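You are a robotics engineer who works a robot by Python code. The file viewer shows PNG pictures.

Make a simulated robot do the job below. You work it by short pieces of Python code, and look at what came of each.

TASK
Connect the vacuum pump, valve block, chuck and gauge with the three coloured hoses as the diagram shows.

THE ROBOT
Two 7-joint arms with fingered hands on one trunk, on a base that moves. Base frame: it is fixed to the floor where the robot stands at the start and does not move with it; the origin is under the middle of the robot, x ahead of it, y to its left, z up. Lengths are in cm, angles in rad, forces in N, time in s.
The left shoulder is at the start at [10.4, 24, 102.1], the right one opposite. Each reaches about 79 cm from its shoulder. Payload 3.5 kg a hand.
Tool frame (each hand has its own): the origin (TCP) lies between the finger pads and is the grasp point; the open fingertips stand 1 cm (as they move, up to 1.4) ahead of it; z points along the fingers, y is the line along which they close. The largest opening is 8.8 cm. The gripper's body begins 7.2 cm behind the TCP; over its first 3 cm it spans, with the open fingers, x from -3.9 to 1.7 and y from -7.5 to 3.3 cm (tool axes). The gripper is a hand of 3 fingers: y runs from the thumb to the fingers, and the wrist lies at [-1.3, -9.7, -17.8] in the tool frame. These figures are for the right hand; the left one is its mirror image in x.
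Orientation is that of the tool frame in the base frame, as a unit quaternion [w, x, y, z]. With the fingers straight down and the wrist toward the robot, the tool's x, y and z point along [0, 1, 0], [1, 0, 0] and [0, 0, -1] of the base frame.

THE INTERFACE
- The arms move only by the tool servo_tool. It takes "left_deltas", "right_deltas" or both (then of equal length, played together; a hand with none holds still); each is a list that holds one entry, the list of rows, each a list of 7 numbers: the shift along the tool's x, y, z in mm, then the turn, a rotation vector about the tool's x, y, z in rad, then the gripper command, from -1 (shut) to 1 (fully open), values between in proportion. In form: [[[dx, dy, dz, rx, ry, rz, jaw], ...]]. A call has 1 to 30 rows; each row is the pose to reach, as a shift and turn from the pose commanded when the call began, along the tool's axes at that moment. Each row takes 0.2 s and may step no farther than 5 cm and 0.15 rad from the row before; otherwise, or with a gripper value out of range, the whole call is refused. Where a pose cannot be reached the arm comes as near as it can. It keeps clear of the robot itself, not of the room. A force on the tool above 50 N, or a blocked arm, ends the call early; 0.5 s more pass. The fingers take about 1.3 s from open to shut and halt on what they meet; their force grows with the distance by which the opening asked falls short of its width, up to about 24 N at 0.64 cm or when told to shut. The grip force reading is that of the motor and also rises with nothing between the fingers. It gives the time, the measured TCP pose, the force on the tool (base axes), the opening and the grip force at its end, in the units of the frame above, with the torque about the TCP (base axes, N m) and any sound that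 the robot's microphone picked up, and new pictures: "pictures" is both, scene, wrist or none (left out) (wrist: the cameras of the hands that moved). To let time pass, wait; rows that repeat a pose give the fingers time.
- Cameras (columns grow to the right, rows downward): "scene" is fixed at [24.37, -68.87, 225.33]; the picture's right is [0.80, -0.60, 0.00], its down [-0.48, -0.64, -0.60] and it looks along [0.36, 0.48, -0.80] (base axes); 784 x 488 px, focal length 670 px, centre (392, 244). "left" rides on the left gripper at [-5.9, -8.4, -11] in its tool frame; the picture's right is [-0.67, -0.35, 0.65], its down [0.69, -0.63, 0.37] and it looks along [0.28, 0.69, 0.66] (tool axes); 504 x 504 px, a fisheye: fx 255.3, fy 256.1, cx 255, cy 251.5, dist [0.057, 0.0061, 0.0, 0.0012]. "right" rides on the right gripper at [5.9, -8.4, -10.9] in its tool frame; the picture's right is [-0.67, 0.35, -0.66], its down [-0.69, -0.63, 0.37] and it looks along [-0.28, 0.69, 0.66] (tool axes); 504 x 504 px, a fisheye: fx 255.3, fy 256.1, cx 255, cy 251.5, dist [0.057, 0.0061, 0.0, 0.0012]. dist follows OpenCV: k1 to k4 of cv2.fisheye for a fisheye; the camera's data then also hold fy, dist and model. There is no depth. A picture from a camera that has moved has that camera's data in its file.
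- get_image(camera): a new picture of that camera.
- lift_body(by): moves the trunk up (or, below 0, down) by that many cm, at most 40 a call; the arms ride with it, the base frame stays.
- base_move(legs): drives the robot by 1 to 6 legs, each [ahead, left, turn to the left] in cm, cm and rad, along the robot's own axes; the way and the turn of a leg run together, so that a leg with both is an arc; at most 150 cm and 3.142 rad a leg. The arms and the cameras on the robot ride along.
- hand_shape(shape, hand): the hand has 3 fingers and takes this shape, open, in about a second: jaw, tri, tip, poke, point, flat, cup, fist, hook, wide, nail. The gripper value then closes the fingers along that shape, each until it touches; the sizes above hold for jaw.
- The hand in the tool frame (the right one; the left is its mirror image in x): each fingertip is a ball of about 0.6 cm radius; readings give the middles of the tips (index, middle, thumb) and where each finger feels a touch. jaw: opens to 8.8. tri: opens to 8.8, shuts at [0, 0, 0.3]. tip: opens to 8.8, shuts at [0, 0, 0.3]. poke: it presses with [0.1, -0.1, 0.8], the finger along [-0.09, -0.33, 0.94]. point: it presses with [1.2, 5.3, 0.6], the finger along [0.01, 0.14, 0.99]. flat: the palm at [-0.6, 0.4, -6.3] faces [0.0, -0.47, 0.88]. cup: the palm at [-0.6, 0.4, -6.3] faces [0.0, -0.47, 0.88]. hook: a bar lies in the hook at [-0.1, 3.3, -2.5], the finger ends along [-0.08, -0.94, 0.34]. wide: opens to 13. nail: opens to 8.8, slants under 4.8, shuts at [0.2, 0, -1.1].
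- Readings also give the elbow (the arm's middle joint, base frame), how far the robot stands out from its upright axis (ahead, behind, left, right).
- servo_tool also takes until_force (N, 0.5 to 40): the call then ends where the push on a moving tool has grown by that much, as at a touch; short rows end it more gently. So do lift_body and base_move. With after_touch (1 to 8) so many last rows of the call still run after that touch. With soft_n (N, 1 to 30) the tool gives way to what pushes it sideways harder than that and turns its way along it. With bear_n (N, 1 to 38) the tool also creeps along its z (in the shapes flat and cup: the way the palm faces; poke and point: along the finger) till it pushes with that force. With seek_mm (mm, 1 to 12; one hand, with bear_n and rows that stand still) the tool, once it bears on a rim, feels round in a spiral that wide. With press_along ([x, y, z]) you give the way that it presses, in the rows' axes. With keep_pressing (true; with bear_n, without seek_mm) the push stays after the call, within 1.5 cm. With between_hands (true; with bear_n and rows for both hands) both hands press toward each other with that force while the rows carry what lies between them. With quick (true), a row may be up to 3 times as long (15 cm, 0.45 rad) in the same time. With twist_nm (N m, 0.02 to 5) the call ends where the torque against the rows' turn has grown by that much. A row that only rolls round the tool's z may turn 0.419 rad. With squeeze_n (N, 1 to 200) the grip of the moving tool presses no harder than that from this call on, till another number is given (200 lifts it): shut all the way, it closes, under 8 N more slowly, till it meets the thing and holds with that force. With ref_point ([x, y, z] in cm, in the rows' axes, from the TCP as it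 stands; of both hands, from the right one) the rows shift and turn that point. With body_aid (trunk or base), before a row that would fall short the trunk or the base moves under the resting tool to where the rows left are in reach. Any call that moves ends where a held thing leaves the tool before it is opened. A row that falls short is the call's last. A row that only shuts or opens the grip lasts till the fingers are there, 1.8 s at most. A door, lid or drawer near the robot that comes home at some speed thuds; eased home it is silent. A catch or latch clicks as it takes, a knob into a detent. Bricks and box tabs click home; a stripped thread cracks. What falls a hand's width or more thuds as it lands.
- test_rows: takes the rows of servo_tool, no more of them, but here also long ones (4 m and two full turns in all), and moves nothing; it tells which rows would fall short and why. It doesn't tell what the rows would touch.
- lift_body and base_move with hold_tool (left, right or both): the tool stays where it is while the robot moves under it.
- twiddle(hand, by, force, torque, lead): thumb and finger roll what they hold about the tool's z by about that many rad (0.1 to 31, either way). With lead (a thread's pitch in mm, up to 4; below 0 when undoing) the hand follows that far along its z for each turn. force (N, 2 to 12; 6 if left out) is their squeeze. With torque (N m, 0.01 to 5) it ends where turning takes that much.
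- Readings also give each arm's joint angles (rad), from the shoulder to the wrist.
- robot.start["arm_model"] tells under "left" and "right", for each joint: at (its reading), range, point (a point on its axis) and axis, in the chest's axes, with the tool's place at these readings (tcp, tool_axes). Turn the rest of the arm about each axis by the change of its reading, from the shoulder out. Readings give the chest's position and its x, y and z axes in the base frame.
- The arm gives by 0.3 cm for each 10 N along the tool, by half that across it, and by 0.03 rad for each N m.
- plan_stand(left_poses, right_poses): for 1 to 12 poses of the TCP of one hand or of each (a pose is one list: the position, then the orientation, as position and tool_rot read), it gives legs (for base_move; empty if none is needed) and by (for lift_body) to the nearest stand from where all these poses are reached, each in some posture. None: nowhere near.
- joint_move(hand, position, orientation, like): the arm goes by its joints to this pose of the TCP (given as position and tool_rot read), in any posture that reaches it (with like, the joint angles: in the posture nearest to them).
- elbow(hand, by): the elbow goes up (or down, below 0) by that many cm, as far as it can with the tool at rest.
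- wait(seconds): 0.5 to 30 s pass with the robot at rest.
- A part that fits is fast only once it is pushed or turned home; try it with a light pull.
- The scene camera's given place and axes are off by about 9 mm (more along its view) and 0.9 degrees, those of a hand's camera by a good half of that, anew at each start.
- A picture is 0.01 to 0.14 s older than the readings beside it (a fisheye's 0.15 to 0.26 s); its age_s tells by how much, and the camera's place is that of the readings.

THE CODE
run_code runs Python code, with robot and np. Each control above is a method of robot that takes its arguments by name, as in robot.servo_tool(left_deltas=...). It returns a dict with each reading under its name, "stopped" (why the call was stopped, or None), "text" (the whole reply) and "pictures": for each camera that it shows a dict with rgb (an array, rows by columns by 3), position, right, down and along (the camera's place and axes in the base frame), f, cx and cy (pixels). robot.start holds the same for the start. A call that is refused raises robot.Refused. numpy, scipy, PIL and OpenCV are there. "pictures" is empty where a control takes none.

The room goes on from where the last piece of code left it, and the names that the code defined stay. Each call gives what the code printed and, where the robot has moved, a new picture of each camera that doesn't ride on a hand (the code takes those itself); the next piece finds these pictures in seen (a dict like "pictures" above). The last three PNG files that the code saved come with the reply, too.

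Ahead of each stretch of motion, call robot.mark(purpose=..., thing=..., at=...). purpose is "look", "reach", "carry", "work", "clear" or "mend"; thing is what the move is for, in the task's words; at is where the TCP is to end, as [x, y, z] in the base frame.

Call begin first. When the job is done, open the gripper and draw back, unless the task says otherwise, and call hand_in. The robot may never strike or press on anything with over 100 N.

Request:
begin()

```text
The code runs in /workdir/runs/start0.
time: 0.0
left_position: [36.2, 33.6, 118.58]
left_tool_rot: [0.0, 0.707, 0.707, 0.0]
left_ft_force: [0.1, -0.4, 0.7]
left_ft_torque: [-0.02, 0.01, 0.0]
left_opening: 8.74
left_grasp_force: 0.1
left_shape: jaw
left_fingertips: [[-0.52, 4.92, 0.22], [0.94, 4.95, 0.33], [0.0, -5.02, 0.13]]
left_joint angles: [0.389, 1.984, 0.988, 1.874, 2.836, -2.353, 1.599]
left_elbow: [13.97, 50.35, 116.05]
right_position: [46.3, 3.91, 123.4]
right_tool_rot: [0.0, 0.707, 0.707, -0.001]
right_ft_force: [-0.5, 0.0, -1.2]
right_ft_torque: [-0.02, 0.02, -0.02]
right_opening: 8.76
right_grasp_force: 0.0
right_shape: jaw
right_fingertips: [[0.51, 4.98, 0.17], [-0.88, 5.05, 0.28], [0.02, -5.07, 0.14]]
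right_joint angles: [2.864, 0.686, -1.574, 1.279, -1.864, 1.998, -2.623]
right_elbow: [27.58, -22.92, 131.32]
trunk travel left (down, up): [-11.9, 33.5]
robot x, y, heading: [-0.25, -0.2, -0.001]
stands out: [52.8, 23.9, 57.7, 29.6]
chest position: [6.15, 0.14, 103.2]
chest axes: [[0.9558, -0.0004, -0.2939], [0.0, 1.0, -0.0015], [0.2939, 0.0014, 0.9558]]
at 0 s; pictures: scene
```

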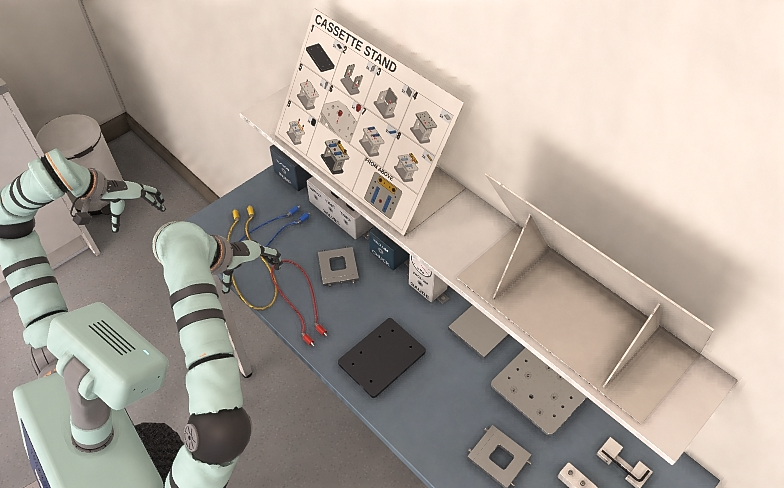

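```python
from PIL import Image
import cv2, json
print(robot.start.keys())
def save(p,name,scale=1,crop=None):
    im=Image.fromarray(p['rgb'] if isinstance(p,dict) else p)
    if crop: im=im.crop(crop)
    if scale!=1: im=im.resize((int(im.width*scale),int(im.height*scale)),Image.LANCZOS)
    im.save(name)
P0={}
for c in ['scene','left','right']:
    r=robot.get_image(camera=c)
    P0[c]=r['pictures'][c]
    print(c,{k:v for k,v in P0[c].items() if k!='rgb'})
save(P0['scene'],'s.png',4,(200,130,480,370))
save(P0['left'],'l.png',2)
save(P0['right'],'r.png',2)
print(robot.start['arm_model'])
```

```text
dict_keys(['stopped', 'text', 'time', 'left_position', 'left_tool_rot', 'left_ft_force', 'left_ft_torque', 'left_opening', 'left_grasp_force', 'left_shape', 'left_fingertips', 'left_joint angles', 'left_elbow', 'right_position', 'right_tool_rot', 'right_ft_force', 'right_ft_torque', 'right_opening', 'right_grasp_force', 'right_shape', 'right_fingertips', 'right_joint angles', 'right_elbow', 'trunk travel left (down, up)', 'robot x, y, heading', 'stands out', 'chest position', 'chest axes', 'pictures', 'arm_model'])
scene {'position': array([ 24.37, -68.87, 225.33]), 'right': array([ 0.8029, -0.5961,  0.    ]), 'down': array([-0.4773, -0.6429, -0.5991]), 'along': array([ 0.3571,  0.481 , -0.8007]), 'f': 670.4, 'cx': 392.0, 'cy': 244.0, 'age_s': 0.079}
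left {'position': array([ 27.75,  27.68, 129.61]), 'right': array([-0.3483, -0.6695, -0.6561]), 'down': array([-0.6284,  0.6861, -0.3666]), 'along': array([ 0.6955,  0.2847, -0.6596]), 'f': 255.3, 'cx': 255.0, 'cy': 251.5, 'fy': 256.1, 'dist': array([0.057 , 0.0061, 0.    , 0.0012]), 'model': 'fisheye', 'age_s': 0.223}
right {'position': array([ 37.97,   9.7 , 134.39]), 'right': array([ 0.35  , -0.6704,  0.6542]), 'down': array([-0.6306, -0.6852, -0.3647]), 'along': array([ 0.6927, -0.2849, -0.6626]), 'f': 255.3, 'cx': 255.0, 'cy': 251.5, 'fy': 256.1, 'dist': array([0.057 , 0.0061, 0.    , 0.0012]), 'model': 'fisheye', 'age_s': 0.215}
{'left': {'at': [0.38956, 1.98374, 0.98768, 1.87379, 2.83668, -2.35235, 1.59837], 'range': [[-1.15192, 2.96706], [-0.40143, 2.56563], [-2.56563, 2.56563], [0.03491, 2.51327], [-2.86234, 2.86234], [-2.86234, 2.86234], [-3.00197, 3.00197]], 'point': [[3.63, 17.15, 0.07], [4.38, 23.84, 0.22], [3.98, 32.14, 3.79], [3.6, 50.39, 14.72], [5.44, 46.77, 23.41], [9.25, 34.4, 37.91], [13.71, 34.41, 34.7]], 'axis': [[0.0014, -0.9549, -0.2969], [0.924, -0.1123, 0.3656], [0.0445, -0.9179, -0.3944], [0.9805, 0.1158, -0.159], [-0.1962, 0.6362, -0.7462], [-0.9118, 0.0242, -0.4099], [-0.8114, -0.0017, 0.5845]], 'slides': [False, False, False, False, False, False, False], 'tcp': [23.77, 33.17, 23.8], 'tool_axes': [[-0.0006, 1.0, 0.0021], [0.9551, -0.0001, 0.2962], [0.2962, 0.0021, -0.9551]]}, 'right': {'at': [2.86391, 0.68609, -1.57394, 1.27933, -1.86384, 1.99753, -2.62358], 'range': [[-1.15192, 2.96706], [-0.40143, 2.56563], [-2.56563, 2.56563], [0.03491, 2.51327], [-2.86234, 2.86234], [-2.86234, 2.86234], [-3.00197, 3.00197]], 'point': [[3.65, -17.45, 0.02], [4.18, -23.04, 3.75], [6.45, -23.93, 12.45], [12.04, -23.12, 32.96], [14.23, -15.78, 38.73], [17.6,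 2.14, 45.47], [22.06, 2.15, 42.25]], 'axis': [[-0.0005, -0.9558, 0.2942], [0.9626, -0.0802, -0.2589], [0.2509, -0.0978, 0.9631], [-0.9622, 0.0833, 0.2592], [0.1732, 0.9218, 0.3467], [0.1533, 0.754, -0.6387], [0.8107, 0.0026, -0.5855]], 'slides': [False, False, False, False, False, False, False], 'tcp': [32.1, 3.46, 31.35], 'tool_axes': [[-0.0015, 1.0, 0.0022], [0.9555, 0.0008, 0.2951], [0.2951, 0.0026, -0.9555]]}}
at 0 s; pictures: s.png, l.png, r.png
```

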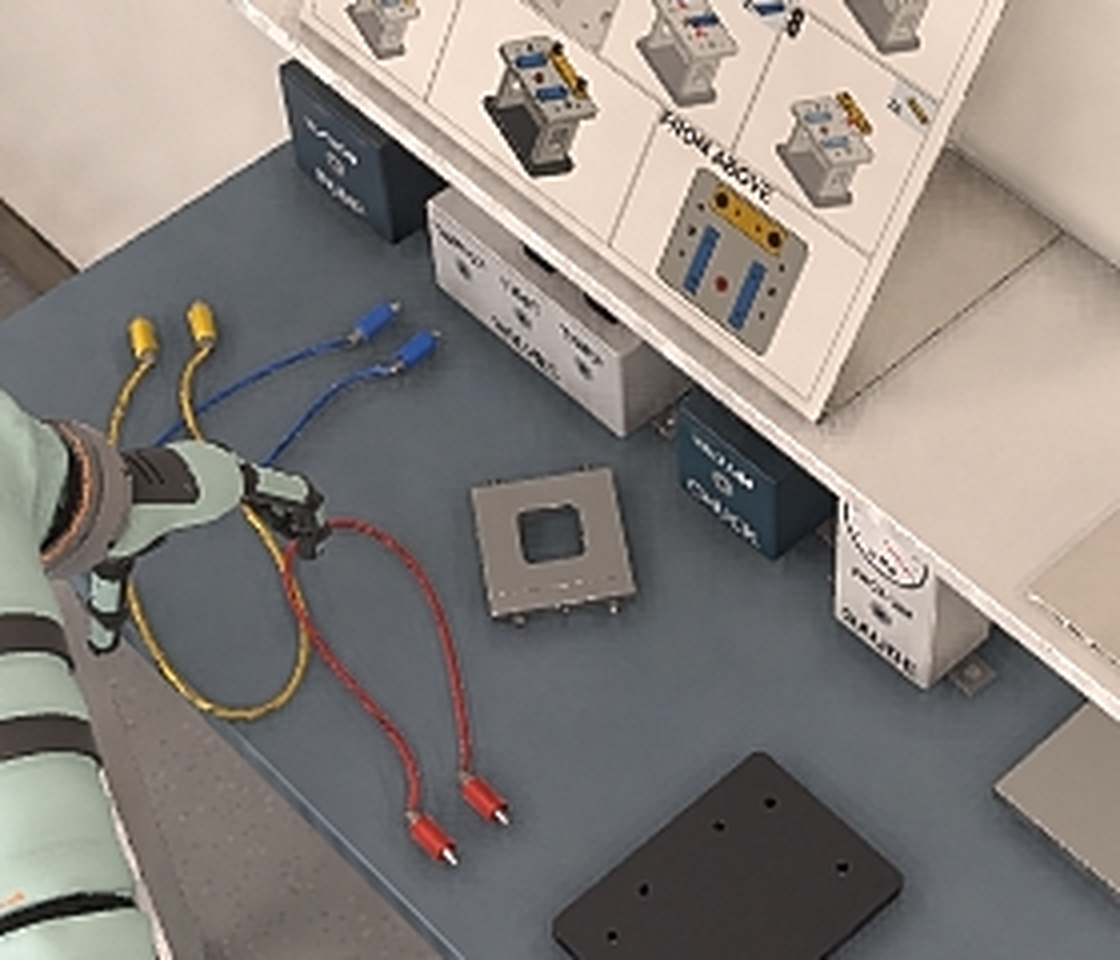

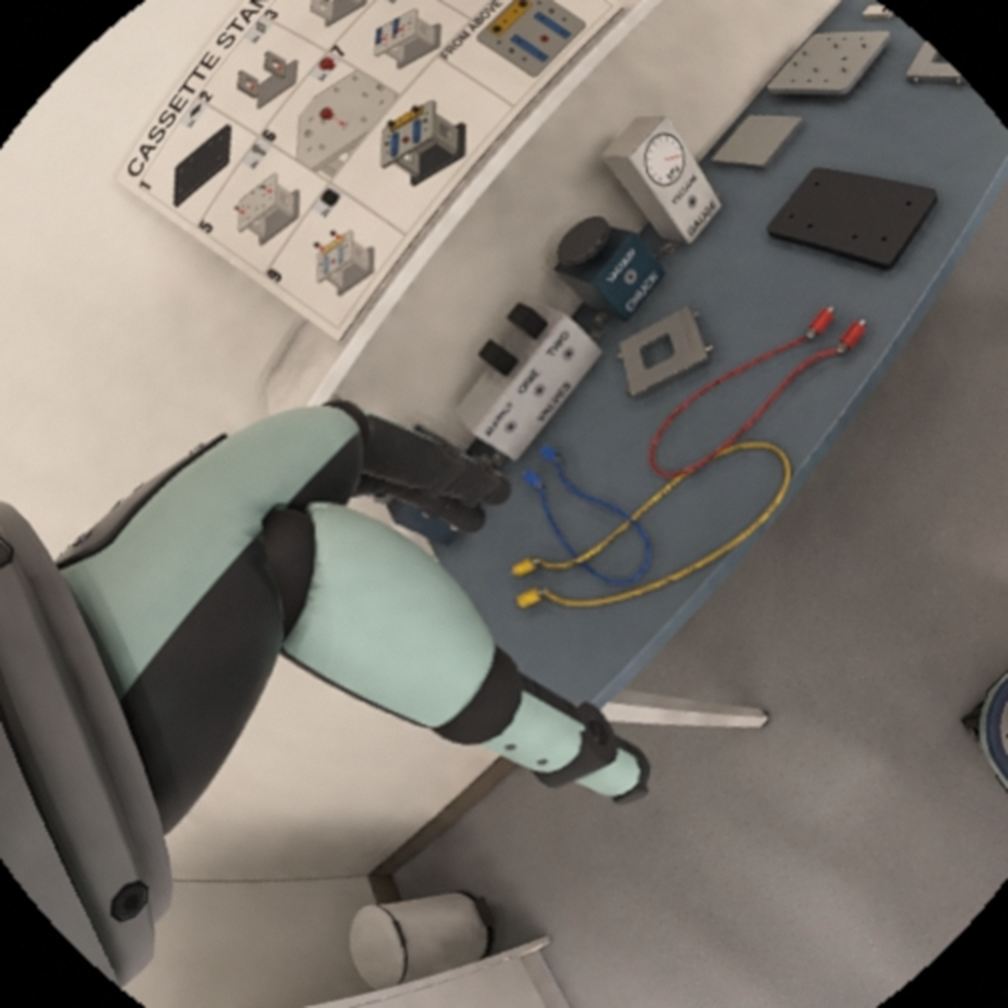

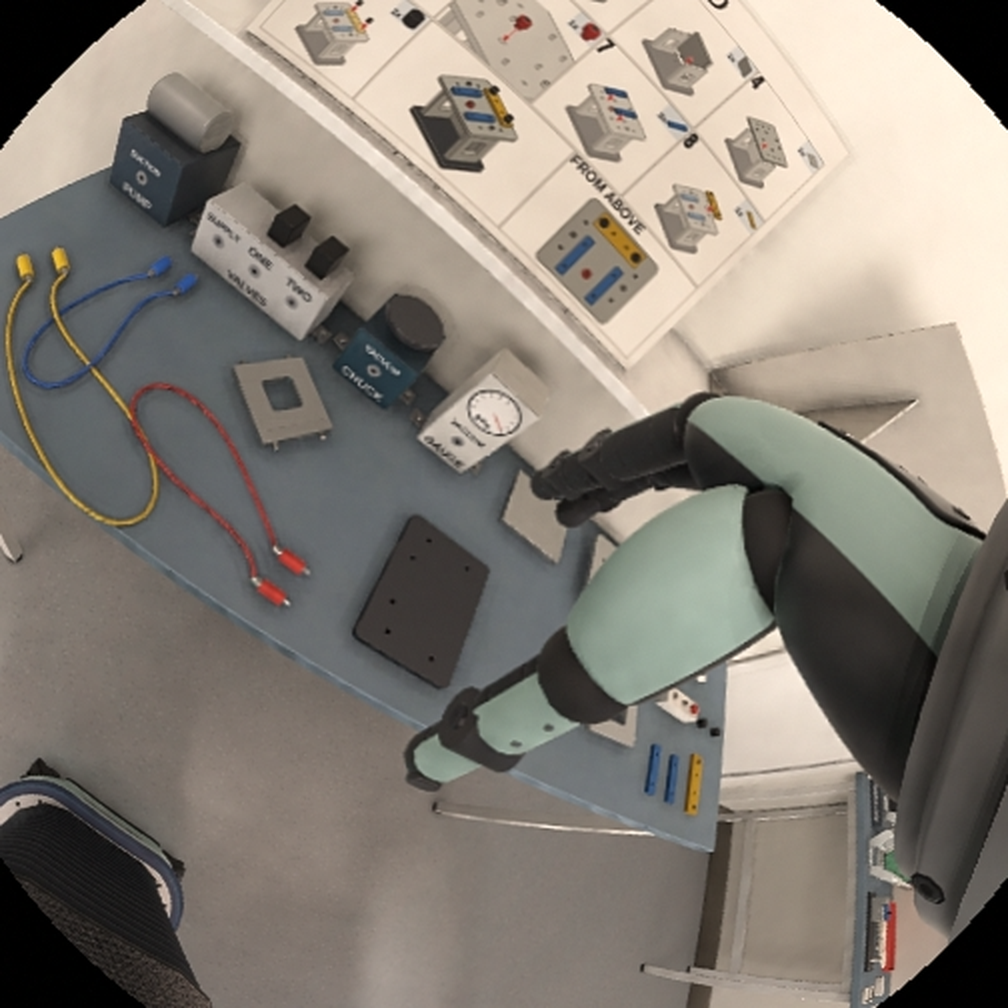

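```python
save(P0['scene'],'s.png',2)
save(P0['scene'],'s2.png',3,(400,150,784,488))
save(P0['scene'],'s3.png',4,(0,0,300,300))
```

```text
at 0 s; pictures: s.png, s2.png, s3.png
```

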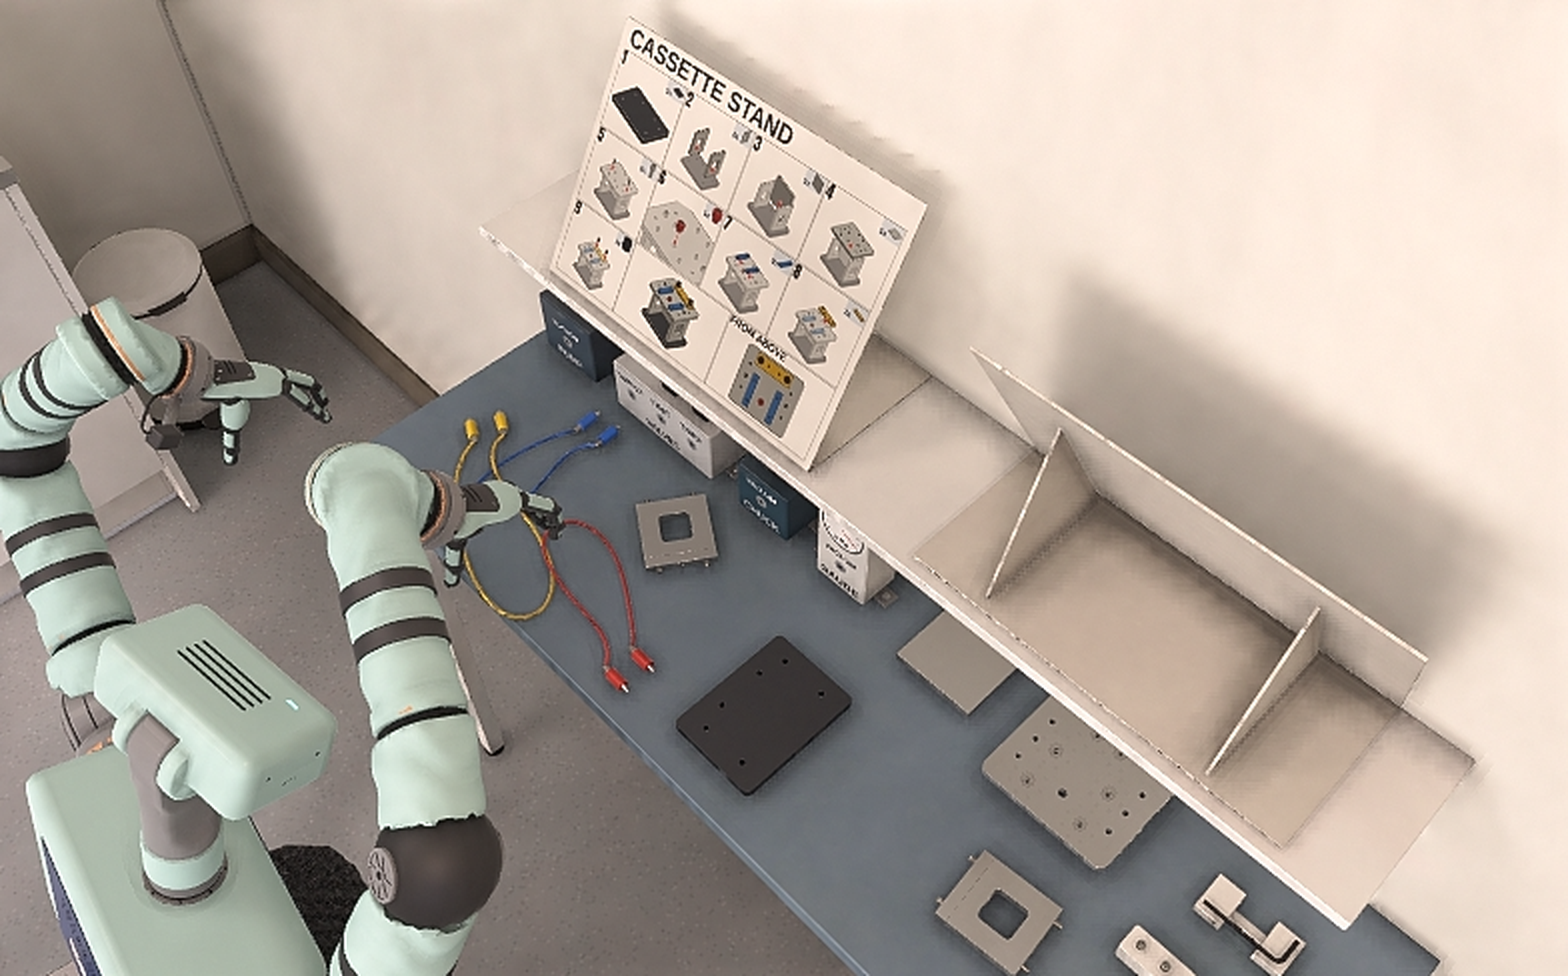

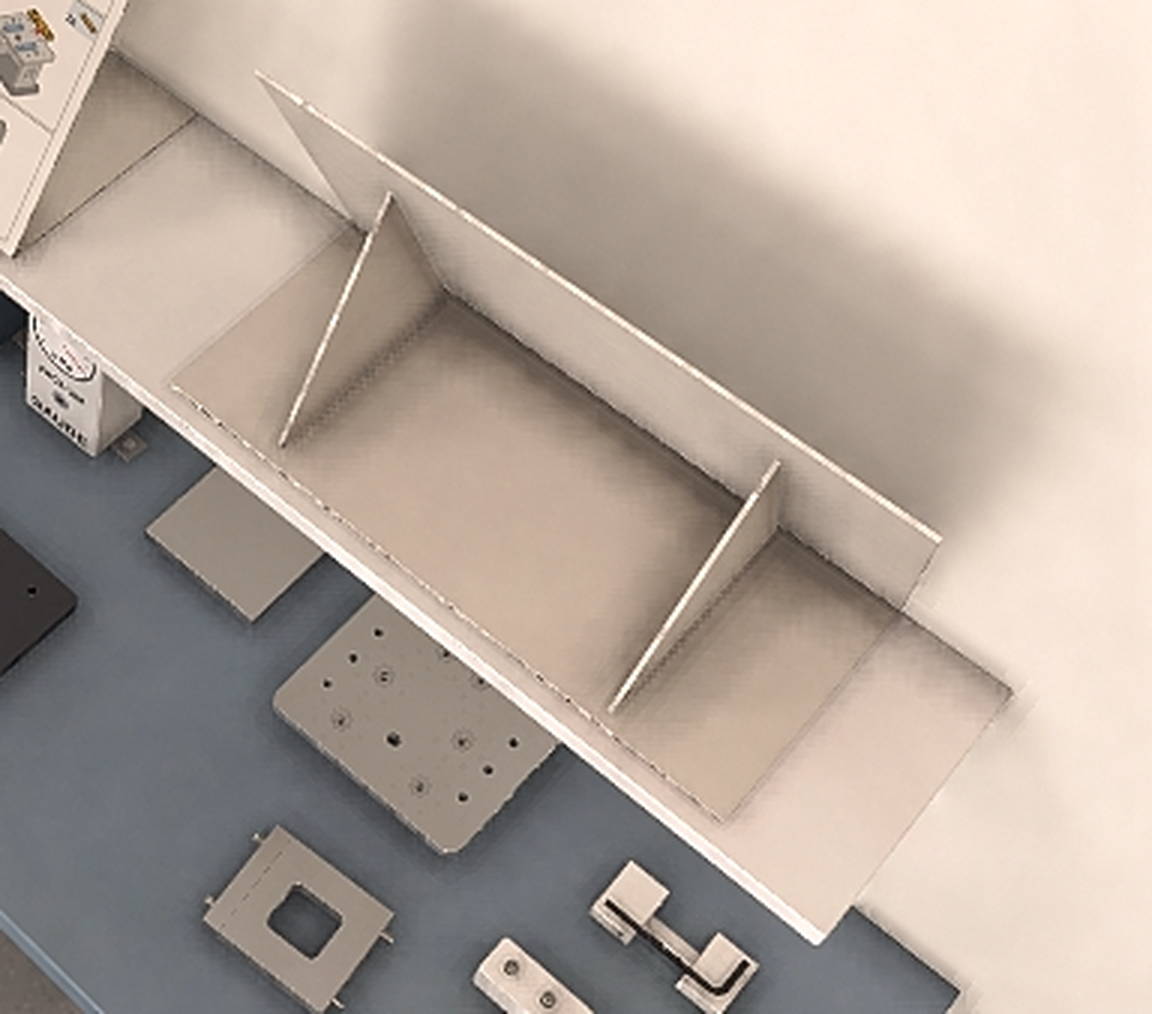

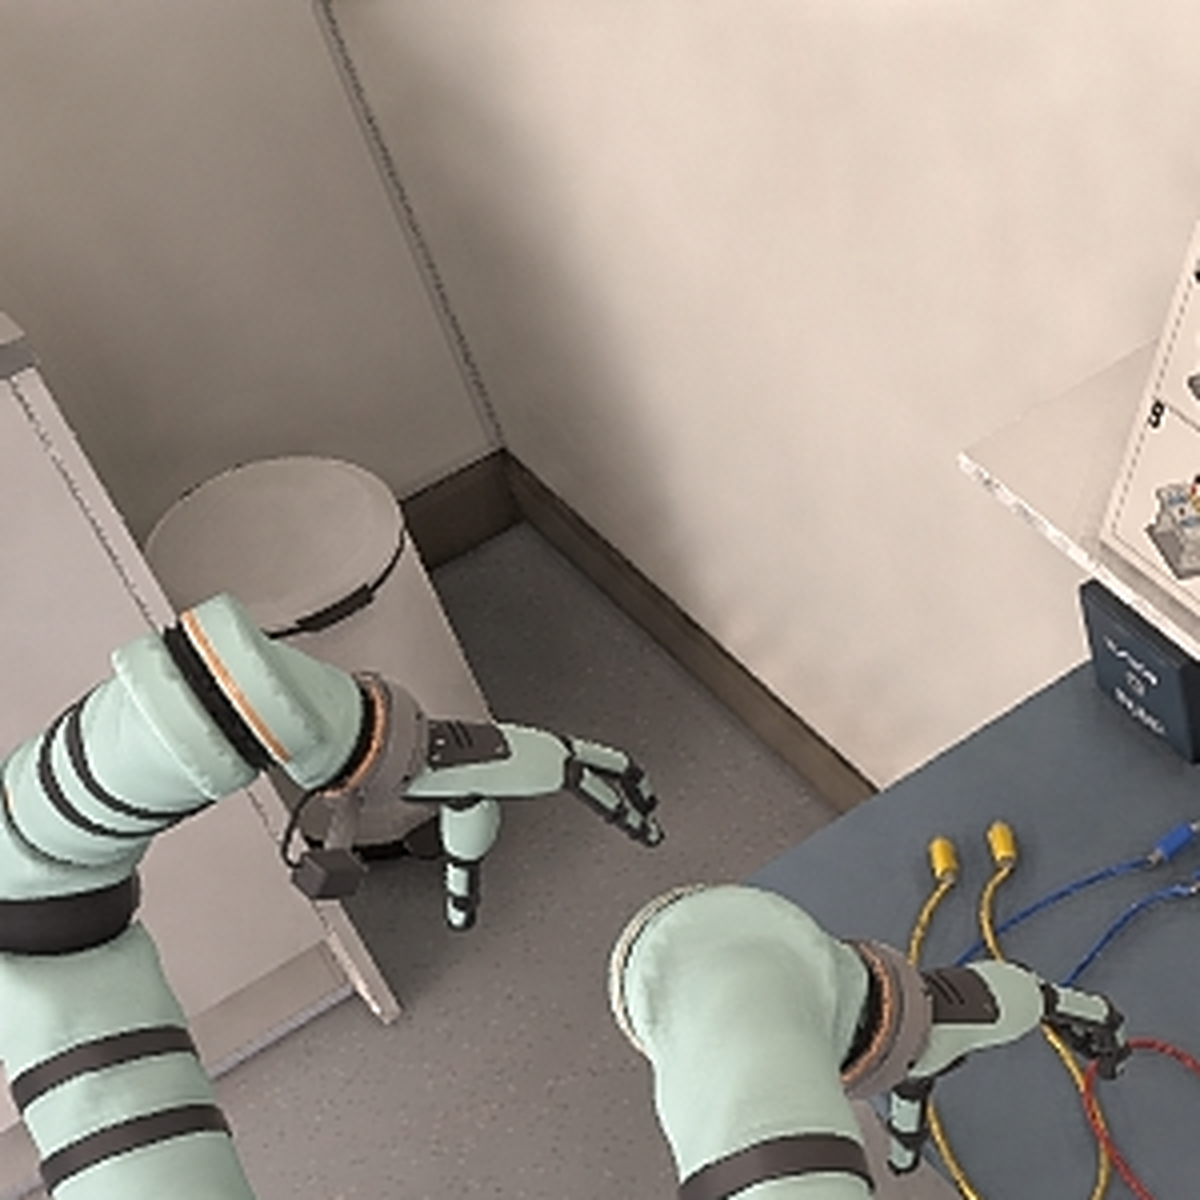

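```python
from scipy.spatial.transform import Rotation as Rot
def ray(p,u,v):
    if p.get('model')=='fisheye':
        x=(u-p['cx'])/p['f']; y=(v-p['cy'])/p['fy']
        td=np.hypot(x,y); k=p['dist']; t=td
        for _ in range(20):
            fv=t*(1+k[0]*t**2+k[1]*t**4+k[2]*t**6+k[3]*t**8)-td
            df=1+3*k[0]*t**2+5*k[1]*t**4+7*k[2]*t**6+9*k[3]*t**8
            t-=fv/df
        s=np.sin(t)/td if td>1e-9 else 1
        d=np.array([x*s,y*s,np.cos(t)])
    else:
        d=np.array([(u-p['cx'])/p['f'],(v-p['cy'])/p['f'],1]); d/=np.linalg.norm(d)
    w=d[0]*np.array(p['right'])+d[1]*np.array(p['down'])+d[2]*np.array(p['along'])
    return np.array(p['position'],float),w/np.linalg.norm(w)
def proj(p,X):
    X=np.asarray(X,float); d=X-np.array(p['position'])
    x=d@np.array(p['right']); y=d@np.array(p['down']); z=d@np.array(p['along'])
    if p.get('model')=='fisheye':
        r=np.hypot(x,y); t=np.arctan2(r,z); k=p['dist']
        td=t*(1+k[0]*t**2+k[1]*t**4+k[2]*t**6+k[3]*t**8)
        s=td/np.maximum(r,1e-9)
        return np.stack([p['cx']+p['f']*x*s,p['cy']+p['fy']*y*s],-1)
    return np.stack([p['cx']+p['f']*x/z,p['cy']+p['f']*y/z],-1)
def tri(obs):
    A=np.zeros((3,3));b=np.zeros(3);rs=[]
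    for p,u,v in obs:
        o,d=ray(p,u,v);M=np.eye(3)-np.outer(d,d);A+=M;b+=M@o;rs.append((o,M))
    X=np.linalg.solve(A,b)
    return X,[round(float(np.linalg.norm(M@(X-o))),2) for o,M in rs]
def onplane(p,u,v,val,ax=2):
    o,d=ray(p,u,v); return o+d*(val-o[ax])/d[ax]
def view(p,target,fov=60,size=900,up=(0,0,1)):
    o=np.array(p['position']); a=np.array(target,float)-o; a/=np.linalg.norm(a)
    r=np.cross(a,up); r/=np.linalg.norm(r); d=np.cross(a,r)
    f=size/2/np.tan(np.radians(fov/2))
    uu,vv=np.meshgrid(np.arange(size)-size/2,np.arange(size)-size/2)
    X=o+uu[...,None]*r+vv[...,None]*d+f*a
    m=proj(p,X).astype(np.float32)
    img=cv2.remap(p['rgb'],m[...,0],m[...,1],cv2.INTER_CUBIC)
    return dict(rgb=img,position=o,right=r,down=d,along=a,f=f,cx=size/2,cy=size/2)
np.set_printoptions(precision=2,suppress=True)
S,L,Rr=P0['scene'],P0['left'],P0['right']
pts={'supply':[(200+464/4,130+269/4),(511/2,426/2),(219/2,241/2)],
'one':[(200+523/4,130+317/4),(540/2,389/2),(255/2,271/2)],
'two':[(200+585/4,130+368/4),(569/2,353/2),(292/2,302/2)],
'chuck':[(200+723/4,130+486/4),(630/2,277/2),(374/2,370/2)],
'gauge':[(200+880/4,130+611/4),(692/2,201/2),(458/2,440/2)],
'pump':[(200+336/4,130+165/4),None,(142/2,178/2)],
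'red1':[(200+485/4,130+797/4),(821/2,322/2),(291/2,561/2)],
'red2':[(200+432/4,130+837/4),(853/2,335/2),(272/2,592/2)],
'y1':[(200+143/4,130+337/4),(528/2,598/2),(24/2,266/2)],
'y2':[(200+202/4,130+322/4),(524/2,567/2),(59/2,261/2)],
'b1':[(200+375/4,130+321/4),(533/2,479/2),(160/2,267/2)],
'b2':[(200+416/4,130+349/4),(549/2,454/2),(186/2,284/2)],
'easelBR':[(810/2,470/2),None,(628/2,367/2)],
'easelTR':[(927/2,205/2),None,(852/2,152/2)],
'easelTL':[(630/2,18/2),(117/2,180/2),None],
'easelBL':[(548/2,272/2),(339/2,338/2),None],
'e2TL':[(972/2,348/2),None,(956/2,323/2)],
'e2BL':[(1035/2,455/2),None,(711/2,371/2)],
}
for k,v in pts.items():
    print(k,*tri([(p,*uv) for p,uv in zip((S,L,Rr),v) if uv]))
save(view(Rr,(60,-100,110),100),'a.png')
save(view(L,(20,120,60),110),'b.png')
```

```text
supply [78.72 38.55 90.16] [1.52, 0.81, 0.91]
one [79.66 32.77 90.05] [1.52, 0.72, 0.91]
two [80.73 27.01 89.75] [1.58, 0.69, 0.96]
chuck [82.8  14.29 89.4 ] [1.83, 0.75, 1.11]
gauge [84.83  0.62 89.48] [1.63, 0.53, 1.1]
pump [74.51 47.97 93.61] [0.78, 0.78]
red1 [59.68  6.11 84.81] [1.5, 0.52, 1.01]
red2 [55.72  5.61 84.81] [1.51, 0.5, 1.05]
y1 [59.77 49.08 86.52] [1.57, 0.83, 0.99]
y2 [63.48 47.78 86.49] [1.43, 0.81, 0.84]
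b1 [72.98 41.19 86.26] [1.5, 0.81, 0.85]
b2 [74.05 37.6  86.18] [1.6, 0.88, 0.88]
easelBR [ 77.33  -1.95 116.56] [1.28, 1.28]
easelTR [ 91.57   0.26 142.62] [0.99, 0.99]
easelTL [ 85.48  41.47 141.95] [0.63, 0.63]
easelBL [ 69.76  38.72 116.77] [0.92, 0.92]
e2TL [ 83.46 -15.5  142.47] [1.09, 1.09]
e2BL [ 97.71 -13.89 116.25] [1.56, 1.56]
at 0 s; pictures: a.png, b.png
```

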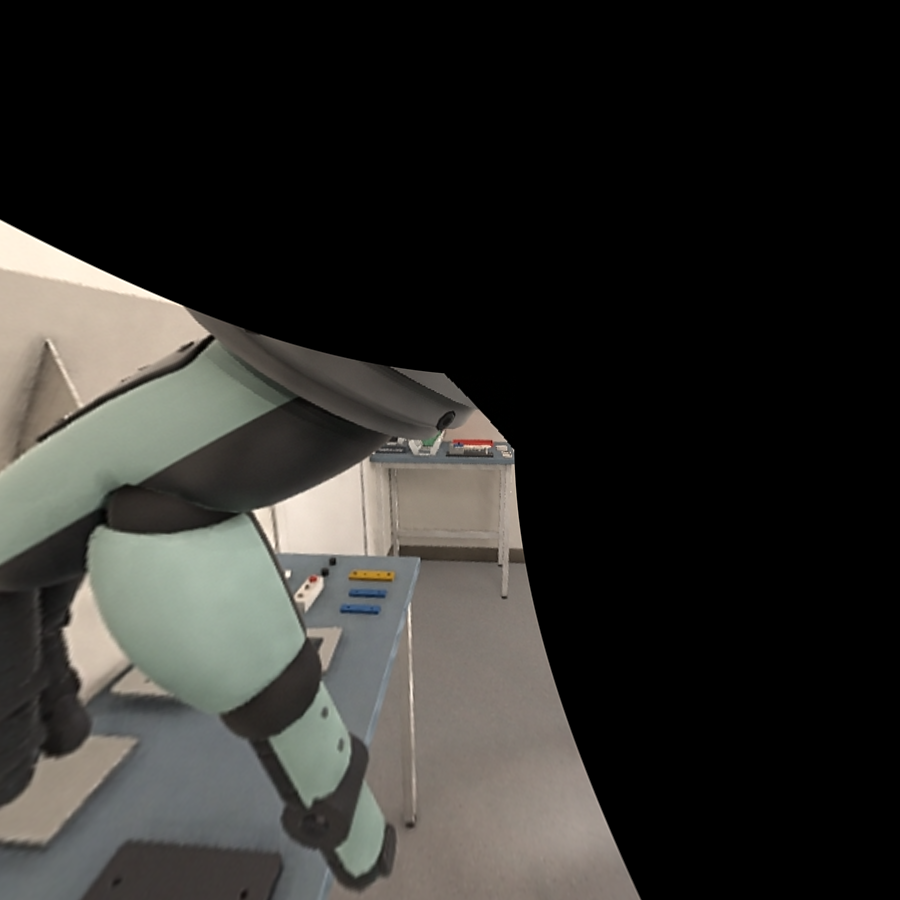

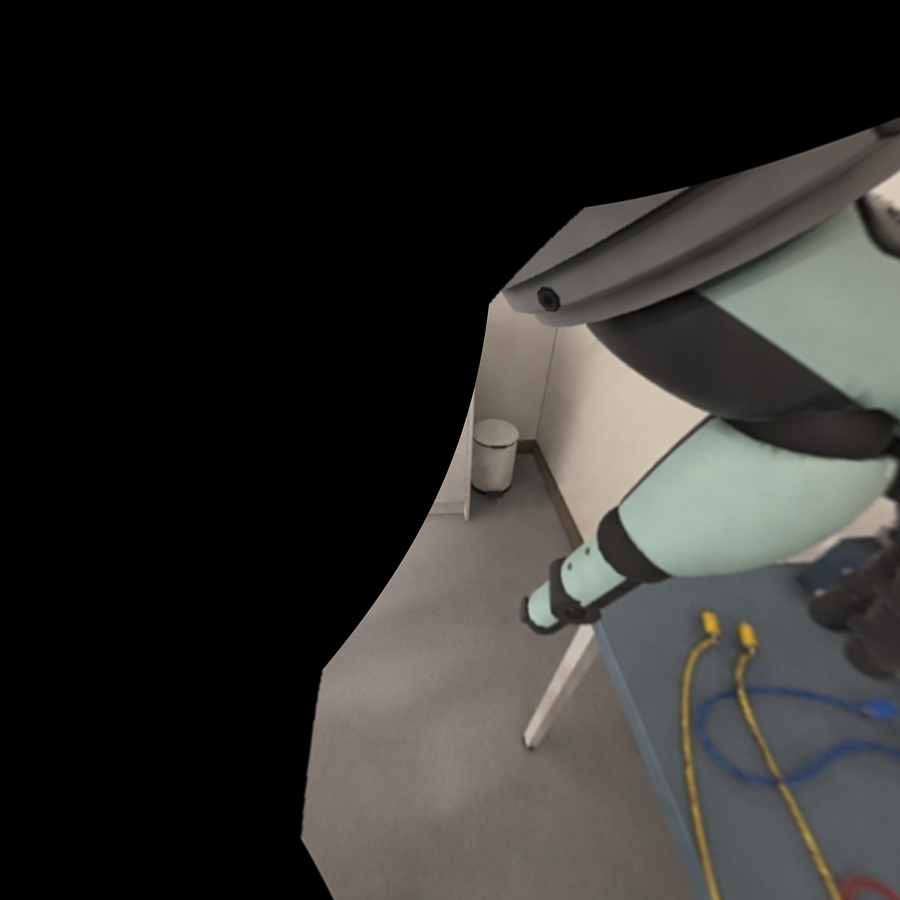

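```python
ang=np.radians(9.15); n=np.array([np.cos(ang),np.sin(ang),0]); t=np.array([-np.sin(ang),np.cos(ang),0]); kz=np.array([0,0,1.])
B=np.array([n,t,kz])
def ab(X): return B@np.asarray(X,float)
def xyz(a,b,z): return B.T@np.array([a,b,z],float)
for nm,(u,v),z in [('table front',(500/2,615/2),84.5),('table front2',(868/2,975/2),84.5),('table left',(440/2,397/2),84.5),('table left2',(538/2,335/2),84.5),('table back',(1368/2,905/2),84.5),('table back2',(1440/2,963/2),84.5),
 ('shelf FL',(480/2,228/2),116),('shelf FR',(1350/2,922/2),116),('shelf BR',(1475/2,762/2),116),('shelf back',(935/2,378/2),116),('e2 TR',(1427/2,660/2),142.5),('e2 TL',(972/2,348/2),142.5),('e2 BR',(1403/2,708/2),116.3),('e2 BL',(1035/2,455/2),116.3),
 ('corner floor',(262/2,262/2),0),('skirting',(410/2,400/2),0),('leg',(495/2,752/2),0)]:
    X=onplane(S,u,v,z); print(nm,X,ab(X))
for nm,(u,v),z in [('table front',(0,435/2),84.5),('table front',(400/2,715/2),84.5),('table FR',(712/2,850/2),84.5),('leg',(16/2,560/2),0),('leg',(437/2,808/2),0),('base front',(40/2,760/2),5),('base front',(185/2,868/2),5),('base front',(110/2,808/2),20)]:
    X=onplane(Rr,u,v,z); print('R',nm,X,ab(X))
for k,v in pts.items():
    print(k,ab(tri([(p,*uv) for p,uv in zip((S,L,Rr),v) if uv])[0]))
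save(view(Rr,(90,-250,85),35),'a.png')
save(view(Rr,(85,20,92),70),'b.png')
save(view(L,(85,20,92),70),'c.png')
```

```text
table front [47.66 20.87 84.5 ] [50.38 13.02 84.5 ]
table front2 [ 56.74 -39.81  84.5 ] [ 49.69 -48.32  84.5 ]
table left [58.37 56.68 84.5 ] [66.64 46.68 84.5 ]
table left2 [75.19 58.77 84.5 ] [83.58 46.06 84.5 ]
table back [104.04 -65.81  84.5 ] [ 92.25 -81.52  84.5 ]
table back2 [105.12 -74.21  84.5 ] [ 91.99 -89.98  84.5 ]
shelf FL [ 67.11  49.45 116.  ] [ 74.12  38.15 116.  ]
shelf FR [ 83.9  -66.53 116.  ] [ 72.25 -79.03 116.  ]
shelf BR [104.12 -63.85 116.  ] [ 92.64 -79.59 116.  ]
shelf back [ 95.17  -0.99 116.  ] [ 93.8  -16.11 116.  ]
e2 TR [ 88.64 -58.24 142.5 ] [ 78.25 -71.59 142.5 ]
e2 TL [ 82.67 -16.74 142.5 ] [ 78.95 -29.67 142.5 ]
e2 BR [103.14 -56.7  116.3 ] [ 92.81 -72.38 116.3 ]
e2 BL [ 96.39 -15.43 116.3 ] [ 92.71 -30.56 116.3 ]
corner floor [ 64.61 195.66   0.  ] [ 94.9  182.89   0.  ]
skirting [ 73.04 135.18   0.  ] [ 93.61 121.84   0.  ]
leg [46.46 49.58  0.  ] [53.75 41.56  0.  ]
R table front [48.61 35.41 84.5 ] [53.63 27.23 84.5 ]
R table front [ 55.13 -12.5   84.5 ] [ 52.44 -21.1   84.5 ]
R table FR [ 64.46 -79.95  84.5 ] [ 50.92 -89.18  84.5 ]
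R leg [49.6  51.72  0.  ] [57.19 43.18  0.  ]
R leg [ 66.95 -74.62   0.  ] [ 54.23 -84.32   0.  ]
R base front [21.47 17.59  5.  ] [24.   13.95  5.  ]
R base front [ 20.72 -20.59   5.  ] [ 17.18 -23.62   5.  ]
R base front [24.36  1.15 20.  ] [24.23 -2.74 20.  ]
supply [83.85 25.54 90.16]
one [83.86 19.68 90.05]
two [84.   13.83 89.75]
chuck [84.02  0.94 89.4 ]
gauge [ 83.85 -12.88  89.48]
pump [81.19 35.51 93.61]
red1 [59.89 -3.46 84.81]
red2 [55.9  -3.33 84.81]
y1 [66.82 38.95 86.52]
y2 [70.27 37.08 86.49]
b1 [78.6  29.07 86.26]
b2 [79.09 25.35 86.18]
easelBR [ 76.03 -14.22 116.56]
easelTR [ 90.44 -14.3  142.62]
easelTL [ 90.99  27.35 141.95]
easelBL [ 75.03  27.13 116.77]
e2TL [ 79.94 -28.57 142.47]
e2BL [ 94.26 -29.25 116.25]
at 0 s; pictures: a.png, b.png, c.png
```

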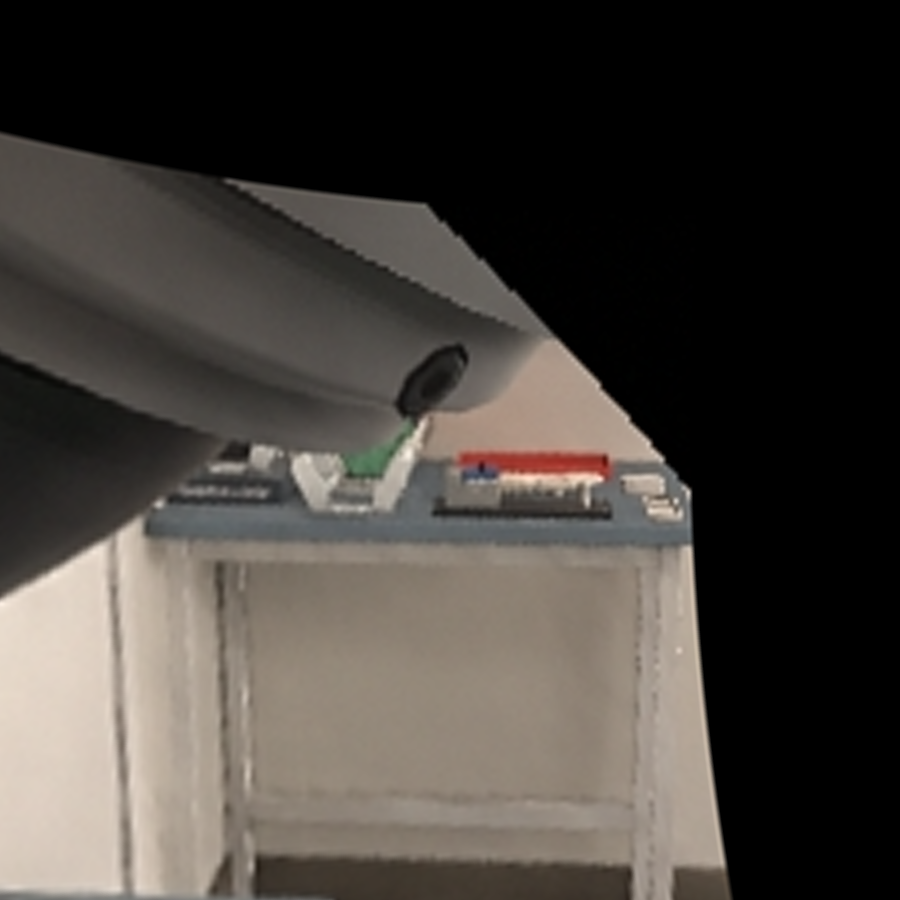

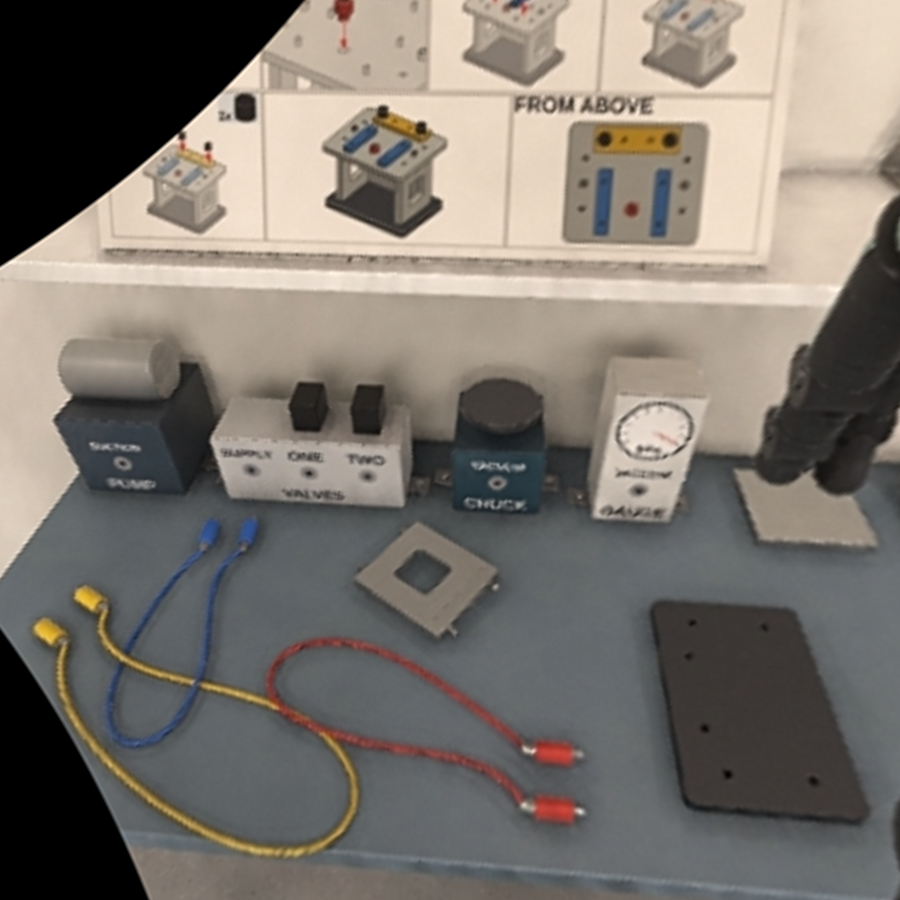

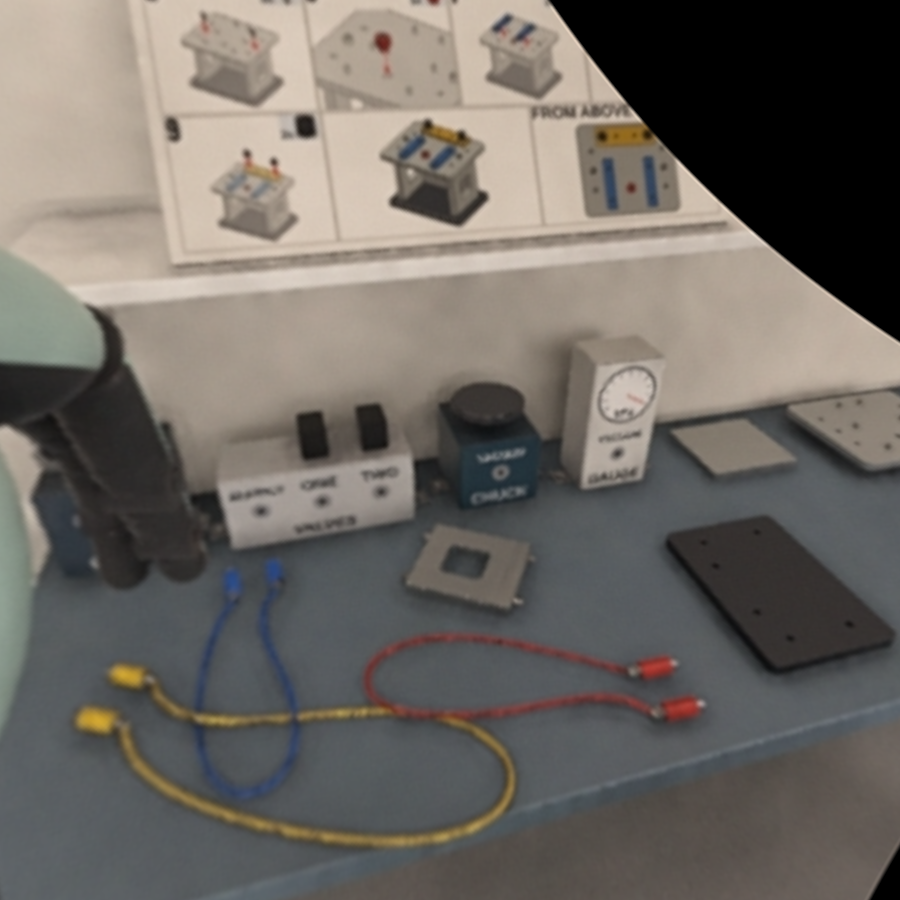

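```python
from scipy.optimize import least_squares
AM=robot.start['arm_model']
def q2R(q): return Rot.from_quat([q[1],q[2],q[3],q[0]]).as_matrix()
def R2q(R):
    x,y,z,w=Rot.from_matrix(R).as_quat(); return [float(w),float(x),float(y),float(z)]
def rodr(a,th):
    K=np.array([[0,-a[2],a[1]],[a[2],0,-a[0]],[-a[1],a[0],0]]); return np.eye(3)+np.sin(th)*K+(1-np.cos(th))*K@K
MD={h:dict(at=np.array(AM[h]['at']),rng=np.array(AM[h]['range']),pt=np.array(AM[h]['point']),ax=np.array([np.array(a)/np.linalg.norm(a) for a in AM[h]['axis']]),tcp=np.array(AM[h]['tcp']),T=Rot.from_matrix(np.array(AM[h]['tool_axes']).T).as_matrix()) for h in ('left','right')}
def fk(h,q,chest):
    m=MD[h]; R=chest[1].copy(); p=chest[0].copy(); P=[]
    for i in range(7):
        P.append(R@m['pt'][i]+p)
        Ri=rodr(m['ax'][i],q[i]-m['at'][i]); p=p+R@(m['pt'][i]-Ri@m['pt'][i]); R=R@Ri
    return R@m['tcp']+p,R@m['T'],np.array(P)
def chest_of(r): return np.array(r['chest position'],float),Rot.from_matrix(np.array(r['chest axes']).T).as_matrix()
def ik(h,p,R,chest,q0,w=0.02):
    m=MD[h]
    def f(q):
        a,b,_=fk(h,q,chest); return np.r_[a-p,20*Rot.from_matrix(b@R.T).as_rotvec(),w*(q-q0)]
    s=least_squares(f,np.clip(q0,m['rng'][:,0]+.03,m['rng'][:,1]-.03),bounds=(m['rng'][:,0]+.02,m['rng'][:,1]-.02),max_nfev=60)
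    return s.x,np.linalg.norm(s.fun[:6])
st=robot.start
for h in ('left','right'):
    p,R,P=fk(h,np.array(st[h+'_joint angles']),chest_of(st)); print(h,p,R2q(R));print(P)
CAMP={'right':np.array([5.9,-8.4,-10.9]),'left':np.array([-5.9,-8.4,-11])}
CAMR={}
for h,p in (('right',Rr),('left',L)):
    R=q2R(st[h+'_tool_rot']); CAMR[h]=R.T@np.array([p['right'],p['down'],p['along']]).T; CAMP[h]=R.T@(p['position']-np.array(st[h+'_position']))
    print(CAMP[h],CAMR[h])
def vcam(h,p,R):
    C=R@CAMR[h]; d=dict(P0[h]); d.update(position=p+R@CAMP[h],right=C[:,0],down=C[:,1],along=C[:,2]); return d
def Rb(yaw=0,pitch=0,roll=0):
    R0=np.array([t,n,-kz]).T
    return Rot.from_rotvec(kz*np.radians(yaw)).as_matrix()@R0@Rot.from_rotvec([np.radians(pitch),0,0]).as_matrix()@Rot.from_rotvec([0,np.radians(roll),0]).as_matrix()
for yaw,pitch in [(-90,0),(-90,20),(-70,0),(-60,20)]:
    R=Rb(yaw,pitch); cam=xyz(87,-42,160); p=cam-R@CAMP['right']
    print(yaw,pitch,ab(p),'z',B@R[:,2],'wrist',ab(p+R@np.array([-1.3,-9.7,-17.8])))
    print(proj(vcam('right',p,R),np.array([xyz(79.5,-29,142.5),xyz(79.5,-72,142.5),xyz(94,-29,116),xyz(94,-72,116)])).round().tolist())
    r=robot.plan_stand(right_poses=[list(map(float,p))+R2q(R)]); print(r['text'] if r else r)
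```

```text
left [ 35.87  33.35 118.91] [0.00033257811737190667, 0.70677563601309, 0.7074360660680468, 0.0015172858182263278]
[[  9.64  17.29 102.17]
 [ 10.4   23.98 102.09]
 [ 11.07  32.28 105.61]
 [ 13.92  50.55 116.14]
 [ 18.23  46.93 123.91]
 [ 26.14  34.58 136.66]
 [ 29.46  34.59 132.28]]
right [ 46.05   3.63 123.73] [-0.00015234932258054813, 0.7071630415906113, 0.7070498610180843, 0.0009504905613219038]
[[  9.64 -17.31 102.17]
 [ 11.25 -22.9  105.59]
 [ 15.97 -23.77 113.24]
 [ 27.34 -22.94 131.2 ]
 [ 31.13 -15.59 136.06]
 [ 36.34   2.34 141.49]
 [ 39.65   2.34 137.1 ]]
[  5.77  -8.35 -10.99] [[-0.67 -0.68 -0.28]
 [ 0.35 -0.63  0.69]
 [-0.65  0.37  0.66]]
[ -5.92  -8.45 -11.03] [[-0.67  0.69  0.28]
 [-0.35 -0.63  0.7 ]
 [ 0.66  0.37  0.66]]
-90 0 [ 81.23 -50.35 149.01] z [ 0.  0. -1.] wrist [ 79.93 -40.65 166.81]
[[62.0, 601.0], [285.0, 198.0], [-35.0, 401.0], [140.0, 214.0]]
legs: [[30.0, -7.5, 0.0], [0.0, 0.0, 1.047]]
by: 30.0
-90 20 [ 81.23 -46.08 146.82] z [-0.    0.34 -0.94] wrist [ 79.93 -43.06 166.87]
[[101.0, 491.0], [355.0, 142.0], [35.0, 318.0], [206.0, 149.0]]
legs: [[30.0, -7.5, 0.0], [0.0, 0.0, 1.047]]
by: 30.0
-70 0 [ 84.43 -51.82 149.01] z [ 0.  0. -1.] wrist [ 79.89 -43.15 166.81]
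[[-34.0, 593.0], [322.0, 267.0], [-43.0, 363.0], [179.0, 248.0]]
legs: [[30.0, -7.5, 0.0], [0.0, 0.0, 1.047]]
by: 30.0
-60 20 [ 84.04 -48.42 146.82] z [-0.17  0.3  -0.94] wrist [ 81.4  -46.45 166.87]
[[-8.0, 455.0], [393.0, 259.0], [32.0, 269.0], [257.0, 207.0]]
legs: [[30.0, -15.0, 0.0], [0.0, 0.0, 1.047]]
by: 30.0
at 0 s; pictures: scene
```

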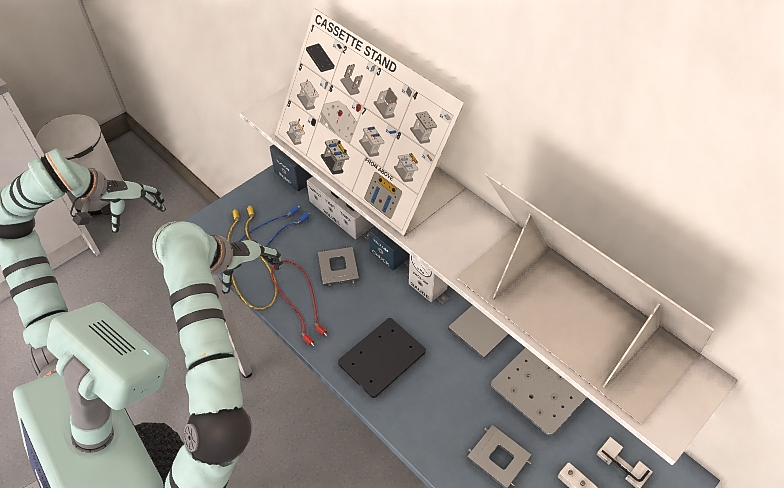

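```python
robot.mark(purpose='look',thing='diagram',at=[46.3,3.9,156])
r=robot.lift_body(by=33); print(r['text']); last=r
P1={c:robot.get_image(camera=c)['pictures'][c] for c in ('left','right')}
save(P1['left'],'l.png',2); save(P1['right'],'r.png',2)
```

```text
time: 4.6
left_position: [36.19, 33.47, 151.51]
left_tool_rot: [0.001, 0.707, 0.707, 0.0]
left_ft_force: [-0.5, 0.7, 0.0]
left_ft_torque: [-0.02, -0.01, -0.04]
left_opening: 8.74
left_grasp_force: 0.0
left_shape: jaw
left_fingertips: [[-0.52, 4.92, 0.22], [0.94, 4.95, 0.33], [0.0, -5.02, 0.13]]
left_joint angles: [0.185, 2.344, 0.354, 1.758, 2.627, -1.496, 0.892]
left_elbow: [1.33, 45.07, 159.62]
right_position: [46.57, 4.02, 156.24]
right_tool_rot: [0.0, 0.707, 0.707, -0.001]
right_ft_force: [1.2, 0.4, 0.7]
right_ft_torque: [-0.02, -0.02, 0.01]
right_opening: 8.77
right_grasp_force: 0.1
right_shape: jaw
right_fingertips: [[0.51, 4.98, 0.17], [-0.88, 5.05, 0.28], [0.02, -5.07, 0.14]]
right_joint angles: [2.489, 0.518, -1.703, 1.009, -1.702, 1.768, -2.726]
right_elbow: [20.84, -19.86, 164.4]
trunk travel left (down, up): [-44.9, 0.5]
robot x, y, heading: [-0.25, -0.2, -0.001]
stands out: [52.9, 23.0, 52.7, 29.1]
chest position: [-2.89, 0.2, 137.49]
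chest axes: [[1.0, 0.0, -0.0017], [0.0, 1.0, -0.0015], [0.0017, 0.0015, 1.0]]
at 5 s; pictures: scene, l.png, r.png
```

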